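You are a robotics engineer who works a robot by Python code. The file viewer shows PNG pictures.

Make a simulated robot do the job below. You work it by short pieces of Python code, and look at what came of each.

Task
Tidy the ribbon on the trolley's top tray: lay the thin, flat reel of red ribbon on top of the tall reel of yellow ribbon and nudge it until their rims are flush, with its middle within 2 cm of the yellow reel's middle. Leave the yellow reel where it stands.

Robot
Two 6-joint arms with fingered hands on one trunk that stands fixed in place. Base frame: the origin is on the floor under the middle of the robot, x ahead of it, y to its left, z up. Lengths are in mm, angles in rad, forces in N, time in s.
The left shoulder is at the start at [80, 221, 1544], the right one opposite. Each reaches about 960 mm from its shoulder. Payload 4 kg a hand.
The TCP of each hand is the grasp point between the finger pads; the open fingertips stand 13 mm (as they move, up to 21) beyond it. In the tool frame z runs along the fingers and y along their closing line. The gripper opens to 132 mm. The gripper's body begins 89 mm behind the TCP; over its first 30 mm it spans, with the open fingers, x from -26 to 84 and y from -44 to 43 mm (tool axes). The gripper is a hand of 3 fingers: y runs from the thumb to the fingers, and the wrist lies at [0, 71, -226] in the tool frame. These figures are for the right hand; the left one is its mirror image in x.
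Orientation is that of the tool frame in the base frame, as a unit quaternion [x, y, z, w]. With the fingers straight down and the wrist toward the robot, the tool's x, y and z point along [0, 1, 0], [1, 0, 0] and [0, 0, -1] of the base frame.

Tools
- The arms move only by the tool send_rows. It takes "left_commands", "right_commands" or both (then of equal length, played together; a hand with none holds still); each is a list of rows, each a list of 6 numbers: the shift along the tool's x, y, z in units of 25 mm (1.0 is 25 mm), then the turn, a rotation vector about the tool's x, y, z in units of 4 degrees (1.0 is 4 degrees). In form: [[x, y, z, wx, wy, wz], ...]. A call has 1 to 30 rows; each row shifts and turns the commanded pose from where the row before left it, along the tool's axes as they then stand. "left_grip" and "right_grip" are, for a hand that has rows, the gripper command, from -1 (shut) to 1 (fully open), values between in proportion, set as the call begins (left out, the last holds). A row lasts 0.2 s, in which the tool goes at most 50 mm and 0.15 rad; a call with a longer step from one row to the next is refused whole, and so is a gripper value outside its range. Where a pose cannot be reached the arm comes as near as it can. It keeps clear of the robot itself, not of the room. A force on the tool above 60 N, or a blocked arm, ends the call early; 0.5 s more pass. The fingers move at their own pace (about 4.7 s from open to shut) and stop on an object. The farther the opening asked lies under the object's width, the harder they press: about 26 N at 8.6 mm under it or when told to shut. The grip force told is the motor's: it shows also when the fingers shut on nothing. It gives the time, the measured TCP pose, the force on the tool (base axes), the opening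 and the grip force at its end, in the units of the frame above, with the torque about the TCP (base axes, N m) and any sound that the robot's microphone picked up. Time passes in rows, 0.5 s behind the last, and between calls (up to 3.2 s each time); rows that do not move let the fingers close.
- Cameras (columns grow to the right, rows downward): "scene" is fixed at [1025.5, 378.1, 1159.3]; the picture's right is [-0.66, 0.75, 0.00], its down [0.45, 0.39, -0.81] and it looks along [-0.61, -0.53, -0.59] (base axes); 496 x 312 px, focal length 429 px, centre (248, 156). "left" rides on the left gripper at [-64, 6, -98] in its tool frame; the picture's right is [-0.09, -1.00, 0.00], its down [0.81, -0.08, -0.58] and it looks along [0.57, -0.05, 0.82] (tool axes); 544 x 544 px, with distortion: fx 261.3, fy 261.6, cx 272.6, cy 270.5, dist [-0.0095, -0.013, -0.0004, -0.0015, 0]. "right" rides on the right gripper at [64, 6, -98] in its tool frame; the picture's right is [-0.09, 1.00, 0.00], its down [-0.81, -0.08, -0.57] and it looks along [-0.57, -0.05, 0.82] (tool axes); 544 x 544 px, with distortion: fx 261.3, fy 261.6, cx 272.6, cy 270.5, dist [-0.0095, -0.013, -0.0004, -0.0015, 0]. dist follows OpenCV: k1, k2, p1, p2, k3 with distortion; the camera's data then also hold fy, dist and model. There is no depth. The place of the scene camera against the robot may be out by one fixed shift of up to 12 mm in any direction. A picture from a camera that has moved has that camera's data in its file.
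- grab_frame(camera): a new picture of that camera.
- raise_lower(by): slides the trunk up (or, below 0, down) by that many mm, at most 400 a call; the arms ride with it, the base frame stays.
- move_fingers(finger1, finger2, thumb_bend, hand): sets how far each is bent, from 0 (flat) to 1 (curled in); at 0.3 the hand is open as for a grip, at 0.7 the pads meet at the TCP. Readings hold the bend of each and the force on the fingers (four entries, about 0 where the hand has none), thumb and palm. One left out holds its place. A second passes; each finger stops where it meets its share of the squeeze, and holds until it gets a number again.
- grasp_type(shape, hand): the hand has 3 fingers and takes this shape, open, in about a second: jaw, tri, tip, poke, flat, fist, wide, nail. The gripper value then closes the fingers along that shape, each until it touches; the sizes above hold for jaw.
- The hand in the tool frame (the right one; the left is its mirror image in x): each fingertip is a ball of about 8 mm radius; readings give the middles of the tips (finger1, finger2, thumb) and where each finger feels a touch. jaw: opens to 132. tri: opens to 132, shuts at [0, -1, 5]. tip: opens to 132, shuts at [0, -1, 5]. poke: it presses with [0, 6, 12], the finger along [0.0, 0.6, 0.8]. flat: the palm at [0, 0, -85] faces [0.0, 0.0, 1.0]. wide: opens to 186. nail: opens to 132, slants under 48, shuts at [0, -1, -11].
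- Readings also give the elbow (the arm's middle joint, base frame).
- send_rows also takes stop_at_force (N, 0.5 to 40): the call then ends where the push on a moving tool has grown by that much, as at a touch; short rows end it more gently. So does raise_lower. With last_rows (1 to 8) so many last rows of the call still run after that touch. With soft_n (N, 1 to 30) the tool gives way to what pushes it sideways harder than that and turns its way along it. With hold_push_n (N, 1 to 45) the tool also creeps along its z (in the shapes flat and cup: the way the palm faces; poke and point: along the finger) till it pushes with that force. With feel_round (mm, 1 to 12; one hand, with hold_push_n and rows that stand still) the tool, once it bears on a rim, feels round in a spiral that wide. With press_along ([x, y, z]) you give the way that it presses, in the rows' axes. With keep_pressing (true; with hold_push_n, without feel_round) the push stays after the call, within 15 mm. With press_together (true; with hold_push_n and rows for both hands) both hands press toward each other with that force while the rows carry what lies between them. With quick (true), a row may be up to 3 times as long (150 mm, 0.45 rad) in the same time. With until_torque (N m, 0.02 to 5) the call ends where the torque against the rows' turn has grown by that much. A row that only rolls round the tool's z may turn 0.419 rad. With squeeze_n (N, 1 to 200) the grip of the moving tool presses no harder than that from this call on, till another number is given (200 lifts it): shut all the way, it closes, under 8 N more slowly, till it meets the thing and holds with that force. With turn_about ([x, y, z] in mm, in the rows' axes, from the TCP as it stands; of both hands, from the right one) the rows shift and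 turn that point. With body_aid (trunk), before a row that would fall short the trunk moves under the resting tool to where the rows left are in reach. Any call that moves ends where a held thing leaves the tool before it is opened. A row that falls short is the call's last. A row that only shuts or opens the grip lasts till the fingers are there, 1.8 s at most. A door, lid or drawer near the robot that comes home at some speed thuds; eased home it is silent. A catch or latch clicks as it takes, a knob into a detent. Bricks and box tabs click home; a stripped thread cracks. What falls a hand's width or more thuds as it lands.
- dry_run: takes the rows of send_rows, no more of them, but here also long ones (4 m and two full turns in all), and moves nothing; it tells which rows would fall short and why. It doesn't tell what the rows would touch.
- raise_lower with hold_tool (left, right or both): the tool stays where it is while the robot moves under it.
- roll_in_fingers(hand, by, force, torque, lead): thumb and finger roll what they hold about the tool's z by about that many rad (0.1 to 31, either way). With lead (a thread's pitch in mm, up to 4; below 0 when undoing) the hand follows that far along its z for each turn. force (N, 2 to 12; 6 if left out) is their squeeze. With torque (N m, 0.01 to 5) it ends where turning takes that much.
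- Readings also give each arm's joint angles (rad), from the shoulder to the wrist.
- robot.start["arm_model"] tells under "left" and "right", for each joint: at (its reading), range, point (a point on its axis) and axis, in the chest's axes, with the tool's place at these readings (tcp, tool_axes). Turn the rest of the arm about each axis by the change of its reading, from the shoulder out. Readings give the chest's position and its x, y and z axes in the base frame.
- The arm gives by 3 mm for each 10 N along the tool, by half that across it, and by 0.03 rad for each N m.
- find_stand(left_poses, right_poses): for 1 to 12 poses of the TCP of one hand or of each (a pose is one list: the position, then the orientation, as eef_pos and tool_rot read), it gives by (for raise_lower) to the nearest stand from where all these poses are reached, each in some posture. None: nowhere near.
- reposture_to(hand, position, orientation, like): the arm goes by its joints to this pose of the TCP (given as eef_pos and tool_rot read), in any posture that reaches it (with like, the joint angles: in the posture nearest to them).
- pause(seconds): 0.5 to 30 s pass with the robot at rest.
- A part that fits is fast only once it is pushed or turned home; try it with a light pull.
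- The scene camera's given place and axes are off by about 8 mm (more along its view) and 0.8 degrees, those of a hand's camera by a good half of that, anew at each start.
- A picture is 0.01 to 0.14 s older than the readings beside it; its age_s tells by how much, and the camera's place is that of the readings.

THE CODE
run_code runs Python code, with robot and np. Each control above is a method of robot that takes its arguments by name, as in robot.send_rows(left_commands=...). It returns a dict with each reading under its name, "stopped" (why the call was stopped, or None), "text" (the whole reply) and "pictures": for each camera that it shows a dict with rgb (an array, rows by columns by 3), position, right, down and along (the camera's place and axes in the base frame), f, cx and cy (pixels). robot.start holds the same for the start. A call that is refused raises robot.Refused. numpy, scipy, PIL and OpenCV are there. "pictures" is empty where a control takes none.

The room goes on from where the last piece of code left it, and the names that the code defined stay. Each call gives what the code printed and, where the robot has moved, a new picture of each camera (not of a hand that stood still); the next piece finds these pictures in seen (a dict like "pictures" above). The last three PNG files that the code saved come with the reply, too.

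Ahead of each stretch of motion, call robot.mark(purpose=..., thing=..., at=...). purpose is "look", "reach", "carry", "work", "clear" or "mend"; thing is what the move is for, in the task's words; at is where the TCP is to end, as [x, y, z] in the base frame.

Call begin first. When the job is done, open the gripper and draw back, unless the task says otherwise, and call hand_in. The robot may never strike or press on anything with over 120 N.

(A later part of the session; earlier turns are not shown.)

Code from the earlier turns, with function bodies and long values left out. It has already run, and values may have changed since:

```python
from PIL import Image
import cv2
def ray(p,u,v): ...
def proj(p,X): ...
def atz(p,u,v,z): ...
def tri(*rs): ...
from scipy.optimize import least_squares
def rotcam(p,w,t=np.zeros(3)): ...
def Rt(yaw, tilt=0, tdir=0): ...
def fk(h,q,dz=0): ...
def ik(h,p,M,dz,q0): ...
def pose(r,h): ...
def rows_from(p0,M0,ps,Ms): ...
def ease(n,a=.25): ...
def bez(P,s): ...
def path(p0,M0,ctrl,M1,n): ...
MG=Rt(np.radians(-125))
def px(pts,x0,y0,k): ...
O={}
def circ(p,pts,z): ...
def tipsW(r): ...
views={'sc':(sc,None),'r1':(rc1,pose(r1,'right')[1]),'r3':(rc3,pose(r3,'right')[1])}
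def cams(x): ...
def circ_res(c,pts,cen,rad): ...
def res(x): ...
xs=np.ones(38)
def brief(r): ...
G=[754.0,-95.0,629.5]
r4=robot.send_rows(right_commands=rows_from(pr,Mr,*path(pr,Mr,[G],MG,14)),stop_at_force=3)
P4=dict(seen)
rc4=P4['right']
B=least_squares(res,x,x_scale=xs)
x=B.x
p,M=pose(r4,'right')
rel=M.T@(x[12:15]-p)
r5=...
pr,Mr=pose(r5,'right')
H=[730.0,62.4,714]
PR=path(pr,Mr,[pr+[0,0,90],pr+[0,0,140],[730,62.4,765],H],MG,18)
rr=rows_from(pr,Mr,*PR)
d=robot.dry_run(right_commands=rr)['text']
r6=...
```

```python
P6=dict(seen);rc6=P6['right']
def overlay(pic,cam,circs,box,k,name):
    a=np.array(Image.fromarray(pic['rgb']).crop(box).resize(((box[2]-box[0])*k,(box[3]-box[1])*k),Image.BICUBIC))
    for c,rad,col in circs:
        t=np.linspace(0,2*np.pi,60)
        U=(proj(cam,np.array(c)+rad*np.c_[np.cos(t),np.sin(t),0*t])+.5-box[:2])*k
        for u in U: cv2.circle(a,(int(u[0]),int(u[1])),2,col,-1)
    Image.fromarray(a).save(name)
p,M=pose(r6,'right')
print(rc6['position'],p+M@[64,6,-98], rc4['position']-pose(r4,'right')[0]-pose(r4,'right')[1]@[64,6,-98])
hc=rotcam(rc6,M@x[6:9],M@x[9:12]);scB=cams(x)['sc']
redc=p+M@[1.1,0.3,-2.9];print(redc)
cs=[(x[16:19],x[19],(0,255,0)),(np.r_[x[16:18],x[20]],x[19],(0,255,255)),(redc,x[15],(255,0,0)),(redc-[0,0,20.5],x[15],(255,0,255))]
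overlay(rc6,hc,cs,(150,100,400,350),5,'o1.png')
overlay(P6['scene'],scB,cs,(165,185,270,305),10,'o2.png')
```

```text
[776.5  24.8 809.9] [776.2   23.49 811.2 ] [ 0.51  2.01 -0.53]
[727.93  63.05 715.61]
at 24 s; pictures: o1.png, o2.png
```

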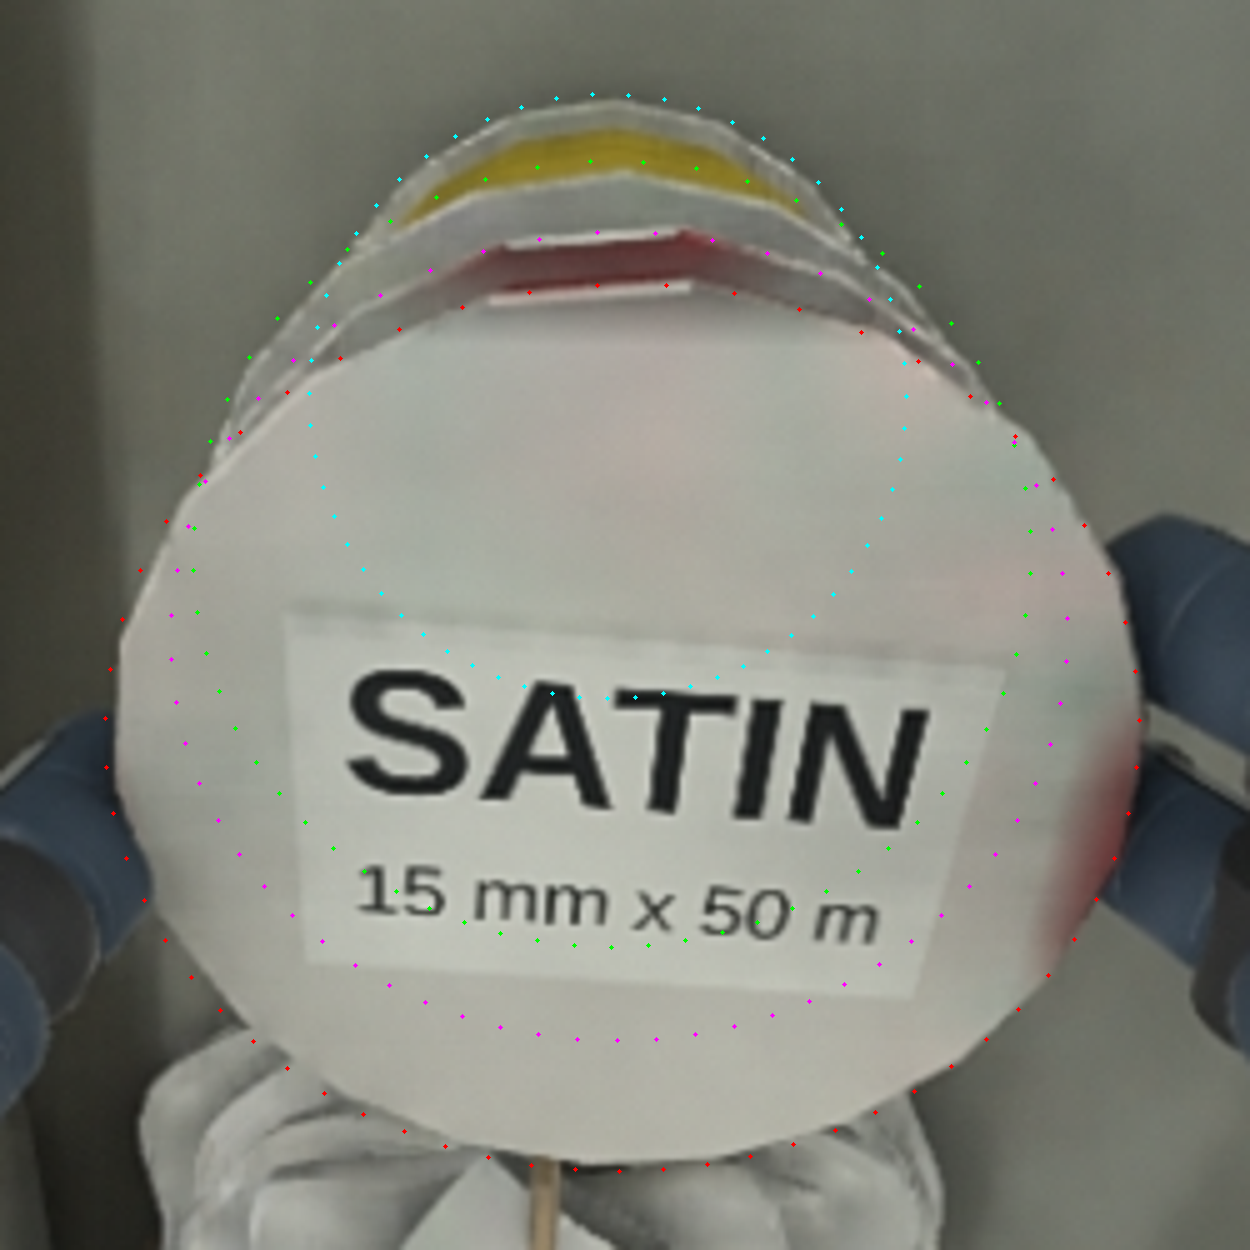

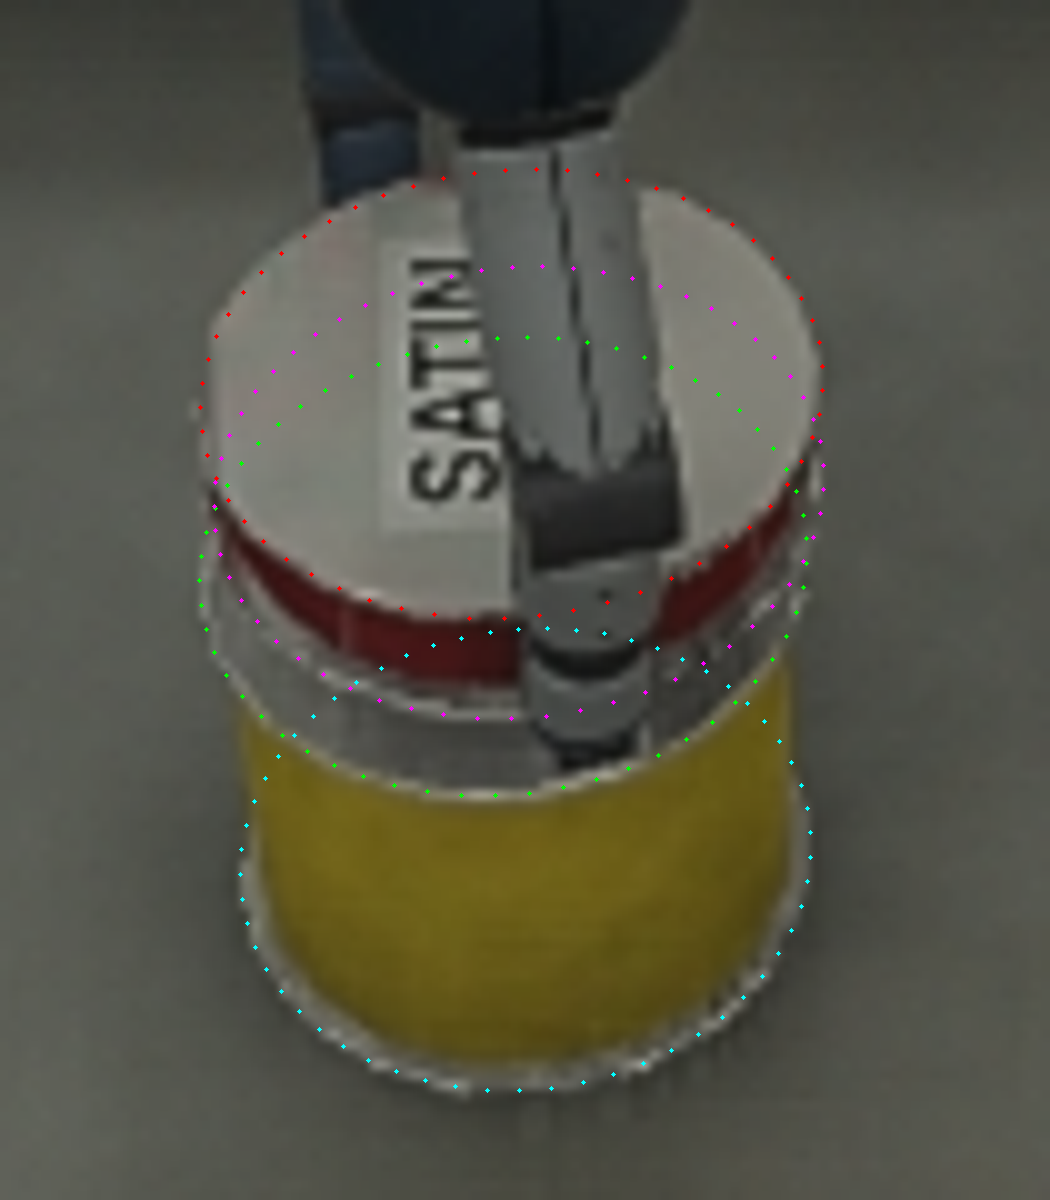

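```python
pr,Mr=pose(r6,'right')
st=np.cumsum([2,3,3,2.5,1.5,1,.8,.6,.6,.6,.6,.6,.6,.6,.6])
ps=[pr-[0,0,s] for s in st]
robot.mark(purpose='carry',thing='reel of red ribbon',at=[728,63.5,698])
r7=robot.send_rows(right_commands=rows_from(pr,Mr,ps,[Mr]*len(ps)),stop_at_force=1.8);brief(r7)
```

```text
stopped stopped in row 9 (right hand): the force on the tool changed by as much as was asked; the commanded pose now lies on the row's line, as far along as the tool got
time_s 26.1
right_eef_pos [726.3, 64.3, 700.1]
right_tool_rot [0.955, -0.296, 0.003, 0.002]
right_contact_force [0.1, 0.5, 0.6]
right_torque [0.05, -0.01, 0.04]
right_gripper_width 81.3
right_grasp_force 10.3
right_finger forces [5.3, 5.2, 0.0, 0.0, 10.6, 0.1]
right_fingertips [[12.0, 51.9, 4.7], [-12.1, 50.7, 4.8], [-0.4, -48.5, 3.9]]
chest position [2.3, 0.4, 1145.6]
['right_touch: [[10.7, 46.0, 5.6], [-8.8, 45.3, 5.3], [-0.5, -41.9, 4.4]]']
at 26 s; pictures: scene, right
```

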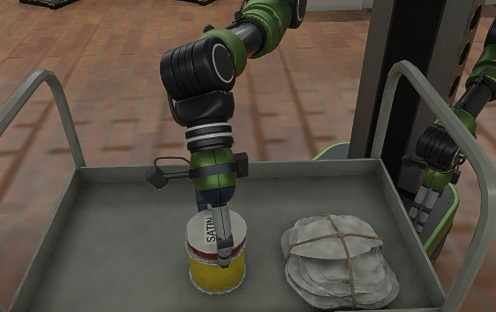

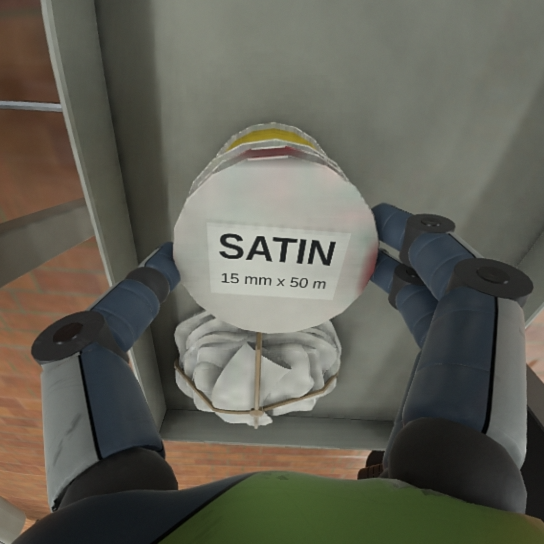

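```python
def show(r,P,rel=[1.1,0.6,-2.9]):
    p,M=pose(r,'right');c=P['right']
    hc=rotcam(c,M@x[6:9],M@x[9:12])
    redc=p+M@rel;print(redc)
    cs=[(x[16:19],x[19],(0,255,0)),(np.r_[x[16:18],x[20]],x[19],(0,255,255)),(redc,x[15],(255,0,0)),(redc-[0,0,20.5],x[15],(255,0,255))]
    overlay(c,hc,cs,(160,110,390,270),6,'o1.png')
    overlay(P['scene'],scB,[],(165,185,270,305),10,'o2.png')
    return hc
P7=dict(seen);hc7=show(r7,P7)
```

```text
[726.85  63.2  703.01]
at 26 s; pictures: o1.png, o2.png
```

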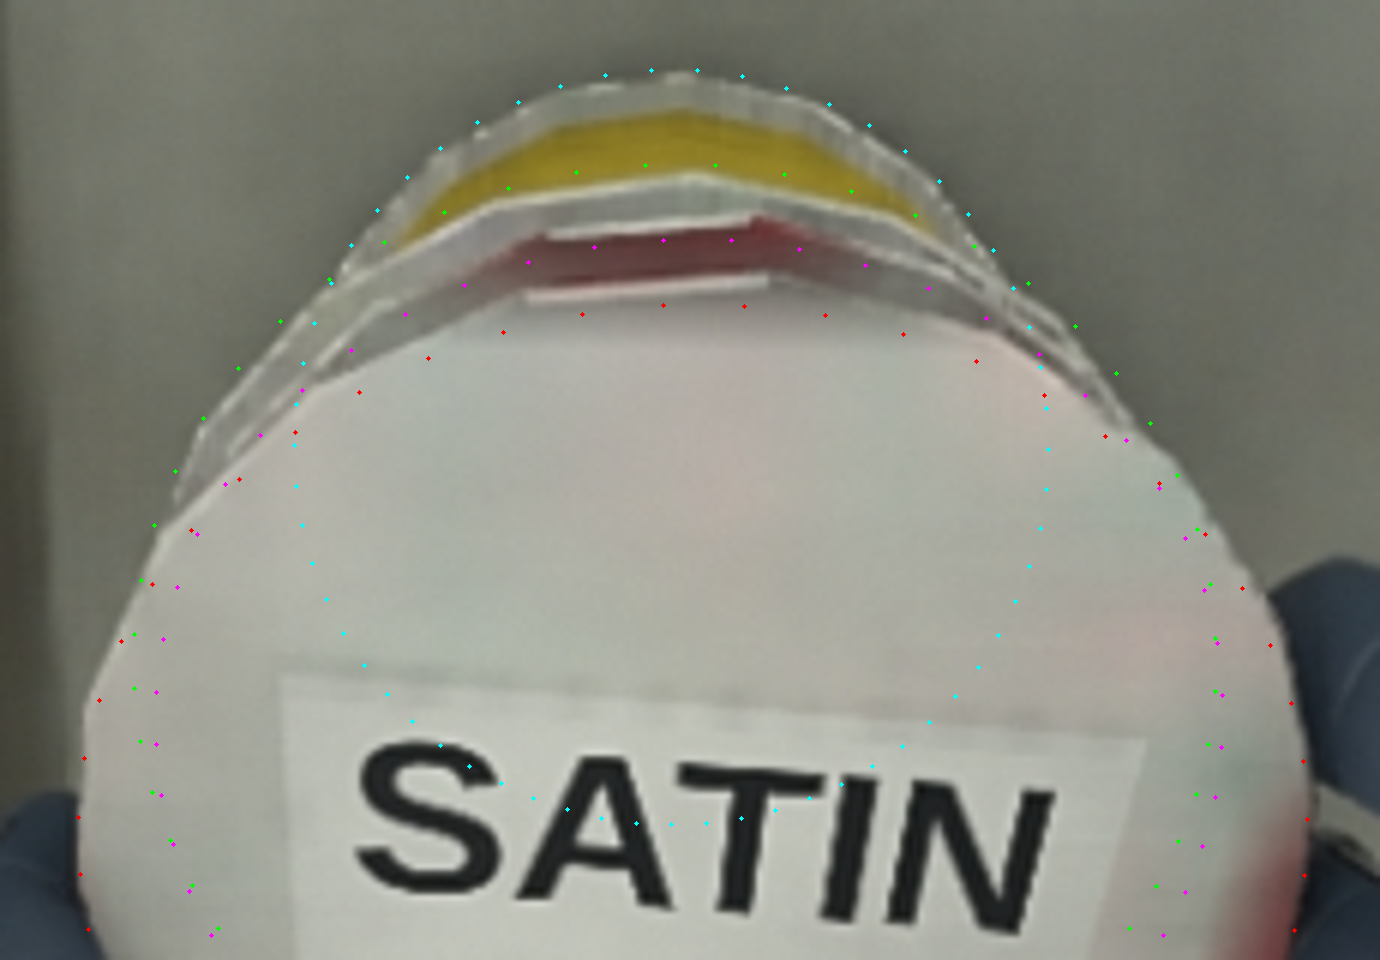

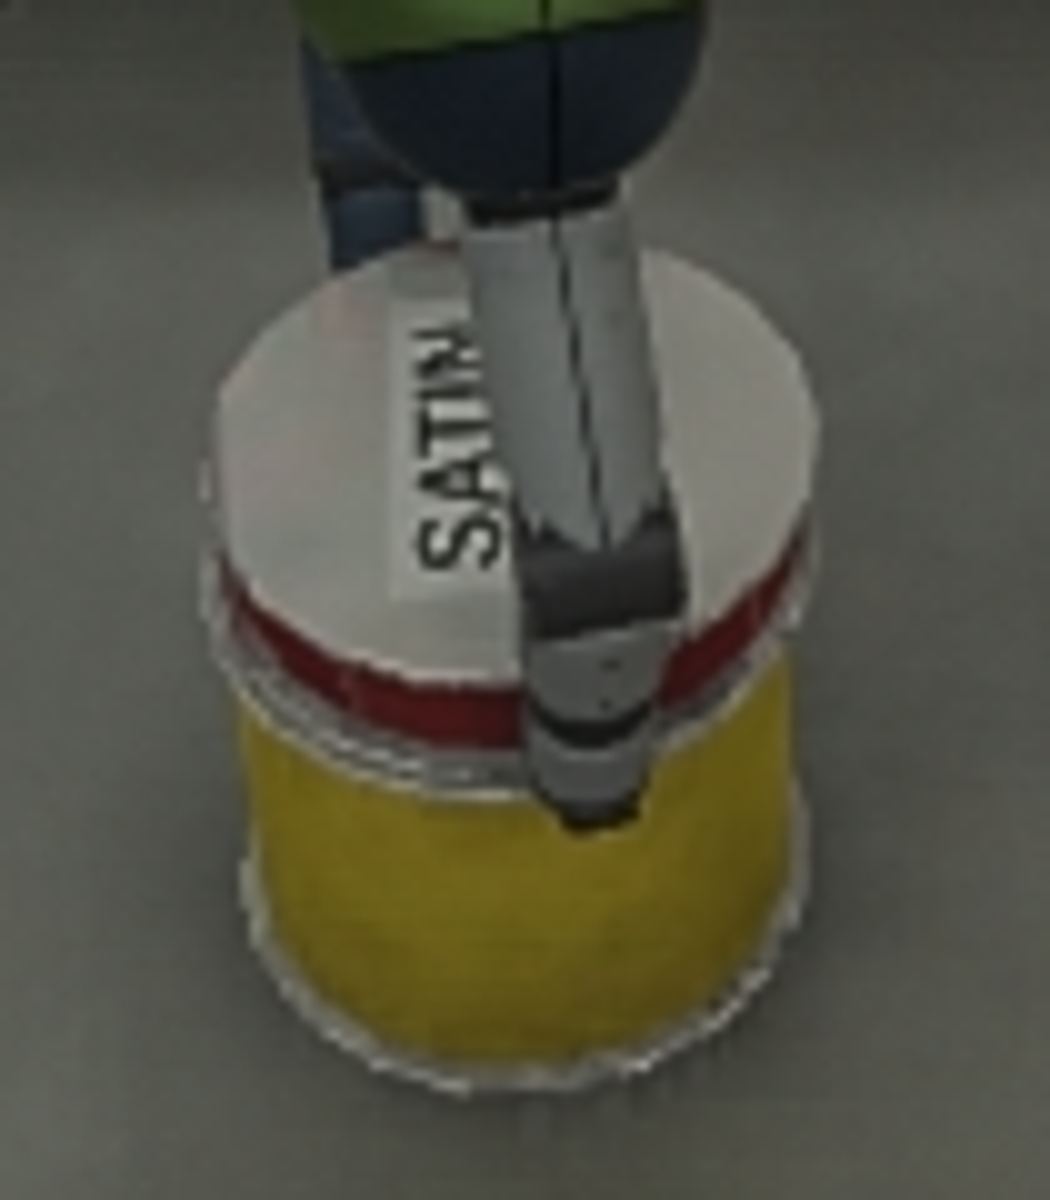

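```python
def circf(c,pts,z,rad):
    X=np.array([atz(c,u,v,z)[:2] for u,v in pts])
    r=least_squares(lambda a:np.linalg.norm(X-a,axis=1)-rad,[729,62]);return r.x
yt=px([(175,495),(200,427),(325,297),(495,202),(695,172),(890,212),(1060,318),(1130,418)],160,110,6)
rb=px([(228,445),(368,308),(545,230),(760,215),(945,268),(1080,368)],160,110,6)
dy=circf(hc7,yt,681,45)-circf(hc7,rb,682,45);print(dy)
pr,Mr=pose(r7,'right')
if np.linalg.norm(dy)<5:
    T=pr+np.r_[dy,0]
    robot.mark(purpose='work',thing='reel of red ribbon',at=[float(a) for a in T])
    r8=robot.send_rows(right_commands=rows_from(pr,Mr,*path(pr,Mr,[T],Mr,3)),stop_at_force=6);brief(r8)
```

```text
[ 2.24 -0.65]
stopped None
time_s 27.2
right_eef_pos [729.0, 62.3, 699.6]
right_tool_rot [0.955, -0.296, 0.003, 0.002]
right_contact_force [-1.3, 0.7, 0.0]
right_torque [0.04, 0.01, 0.04]
right_gripper_width 81.3
right_grasp_force 9.7
right_finger forces [5.3, 5.1, 0.0, 0.0, 10.6, 0.0]
right_fingertips [[12.0, 51.9, 4.7], [-12.1, 50.7, 4.8], [-0.4, -48.5, 3.9]]
chest position [2.3, 0.4, 1145.6]
['right_touch: [[9.8, 45.6, 5.1], [-9.7, 45.1, 5.4], [0.1, -42.1, 4.7]]']
at 27 s; pictures: scene
```

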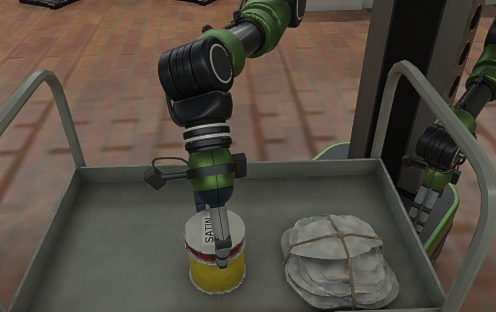

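```python
P8={k:robot.grab_frame(camera=k)['pictures'][k] for k in ['scene','right']}
hc8=show(r8,P8)
```

```text
[729.55  61.2  702.51]
at 27 s; pictures: o1.png, o2.png
```

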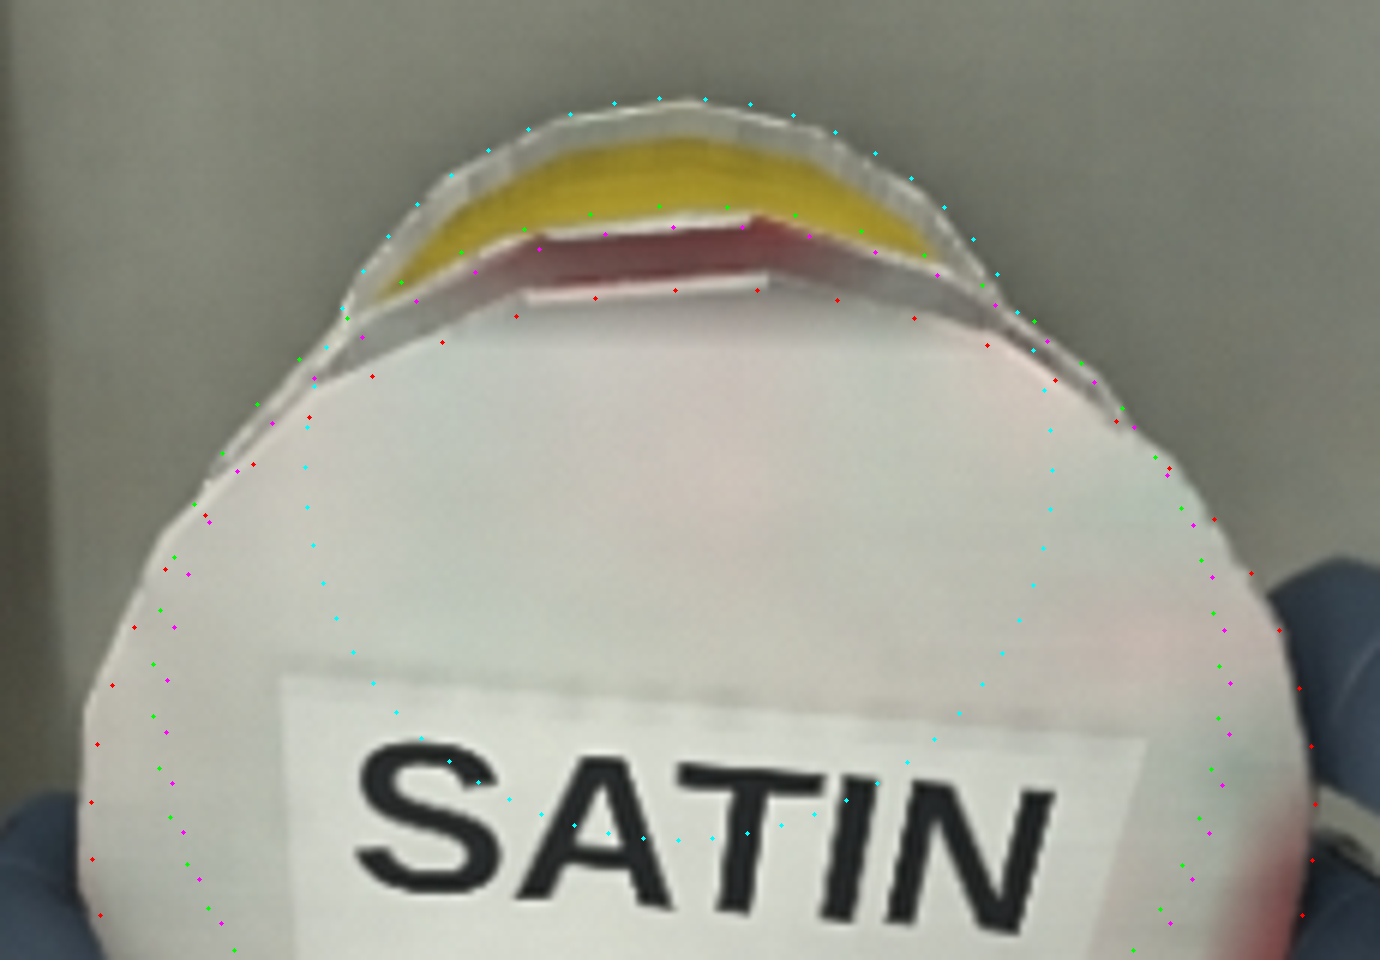

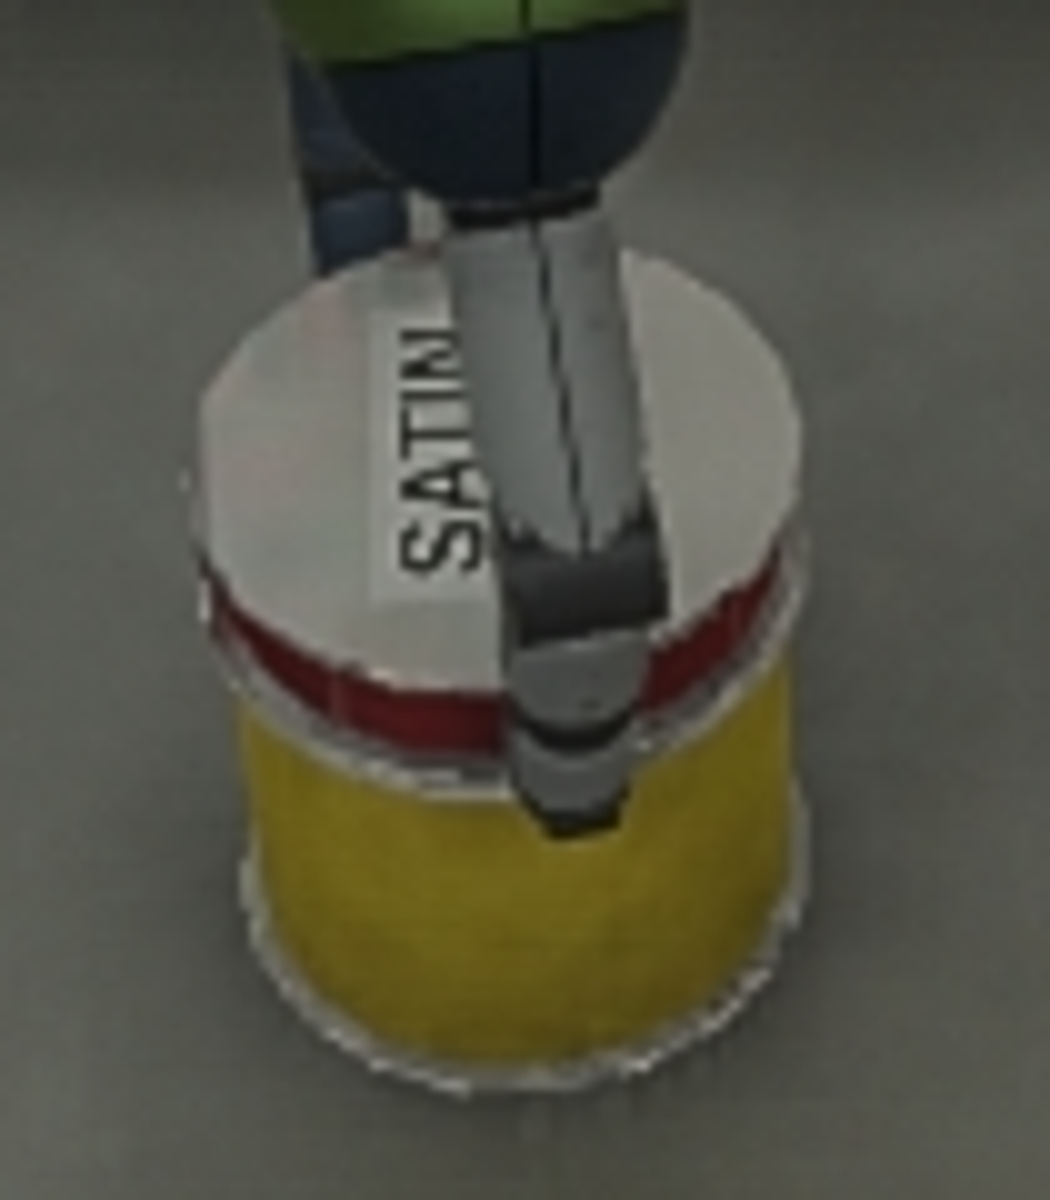

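```python
E=[680,-20,840]
robot.mark(purpose='clear',thing='reel of red ribbon',at=E)
r9=robot.send_rows(right_commands=[[0]*6],right_grip=0.65);brief(r9)
pr,Mr=pose(r9,'right')
rr=rows_from(pr,Mr,*path(pr,Mr,[pr+[0,0,70],pr+[0,0,120],E],Mr,11))
d=robot.dry_run(right_commands=rr)['text'];print(d)
if r9['right_gripper_width']>102 and d.startswith('every row'):
    r10=robot.send_rows(right_commands=rr,right_grip=1);brief(r10)
```

```text
stopped None
time_s 28.4
right_eef_pos [729.1, 61.9, 699.6]
right_tool_rot [0.955, -0.296, 0.003, 0.003]
right_contact_force [-0.7, 0.2, -0.8]
right_torque [0.0, 0.0, 0.02]
right_gripper_width 107.4
right_grasp_force 0.1
right_finger forces [0.1, 0.0, 0.0, 0.0, 0.1, 0.0]
right_fingertips [[11.3, 62.7, 5.2], [-12.0, 61.9, 5.4], [0.4, -64.2, 3.5]]
chest position [2.3, 0.4, 1145.6]
['left_mean force: [0.16, -0.06, -0.16]', 'right_mean force: [-0.15, 0.32, 0.01]']
every row is in reach
right fingertips at the last pose, as now bent (base frame): [[655.0, -78.0, 836.0], [636.0, -63.0, 836.0], [717.0, 33.0, 836.0]]
stopped None
time_s 31.2
right_eef_pos [679.6, -19.5, 839.1]
right_tool_rot [0.955, -0.296, 0.004, 0.003]
right_contact_force [-0.2, -0.7, -0.2]
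right_torque [-0.04, -0.05, -0.04]
right_gripper_width 131.2
right_grasp_force 0.1
right_finger forces [0.0, 0.0, 0.0, 0.0, 0.1, 0.0]
right_fingertips [[10.9, 73.7, 5.1], [-11.6, 73.7, 4.7], [0.5, -74.9, 4.5]]
chest position [2.3, 0.1, 1145.6]
[]
at 31 s; pictures: scene, right
```

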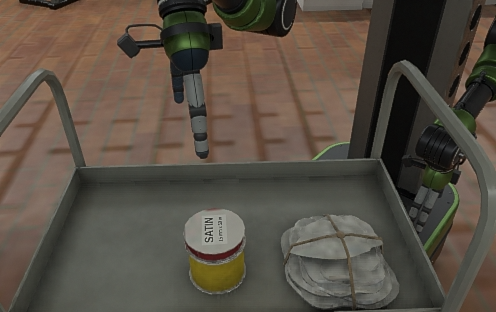

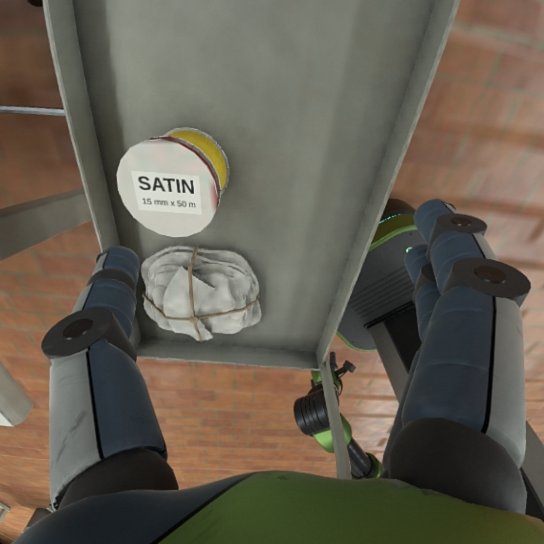

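```python
PE=dict(seen);p,M=pose(r10,'right');hc=rotcam(PE['right'],M@x[6:9],M@x[9:12])
cs=[(np.r_[x[16:18],x[20]],x[19],(0,255,255)),(x[16:19]+[0,0,21],x[15],(255,0,0))]
overlay(PE['right'],hc,cs,(100,110,250,255),7,'o1.png')
overlay(PE['scene'],scB,cs,(165,185,270,305),9,'o2.png')
```

```text
at 31 s; pictures: o1.png, o2.png
```

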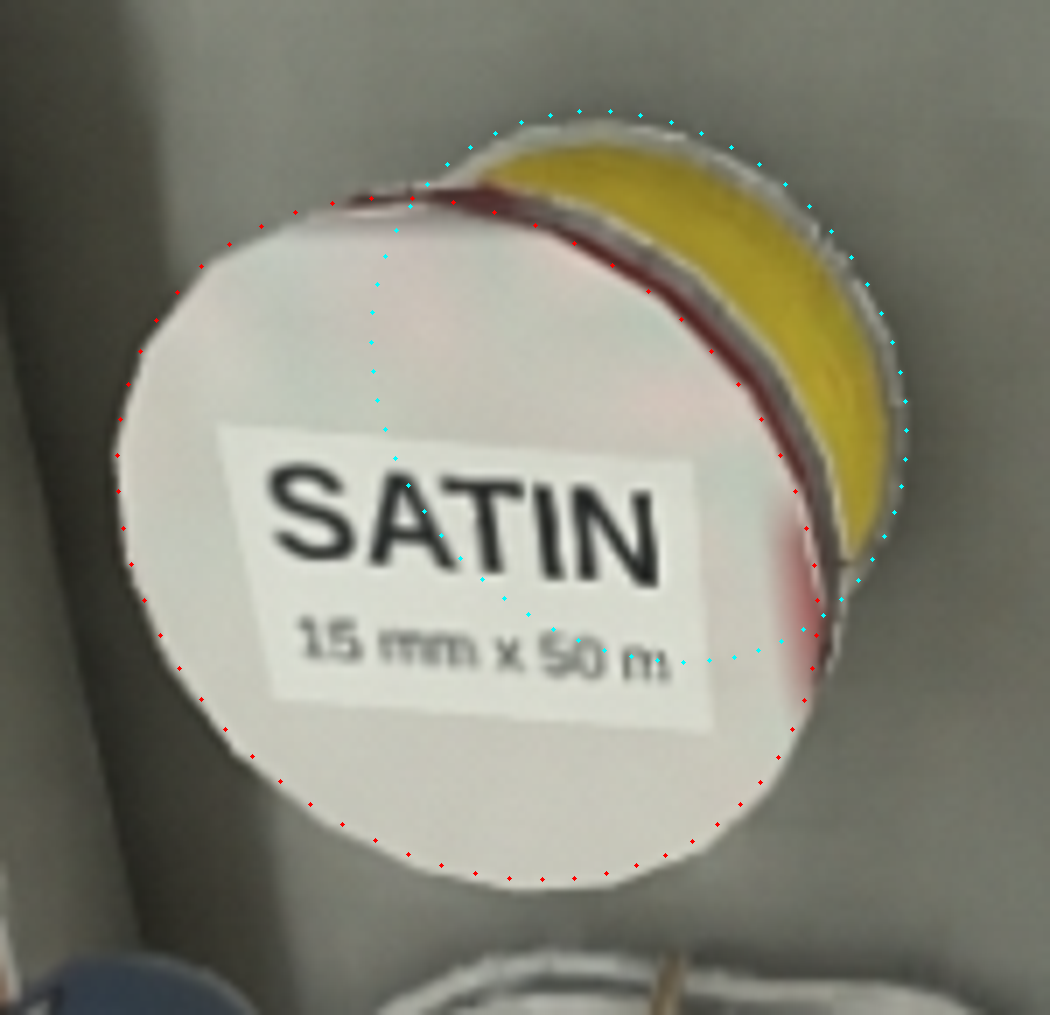

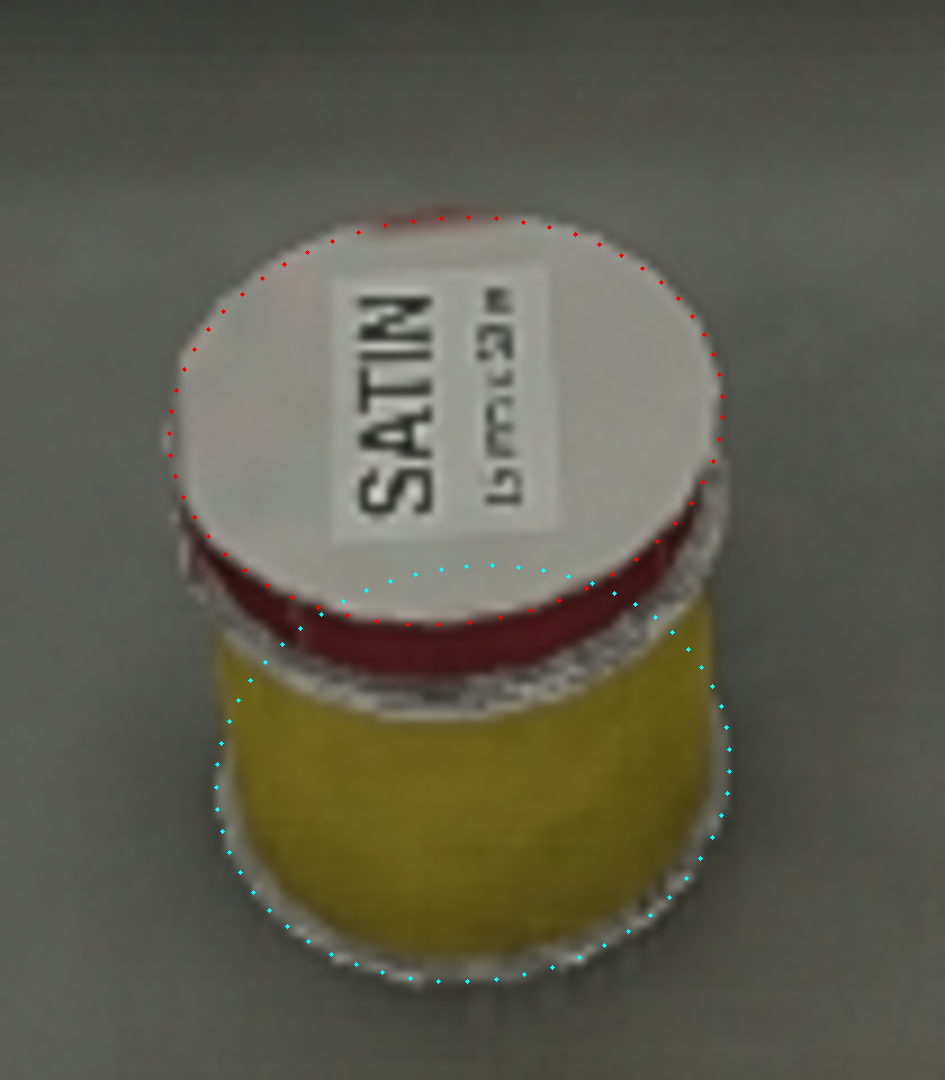

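Request:
hand_in()

```text
Handed in.
```

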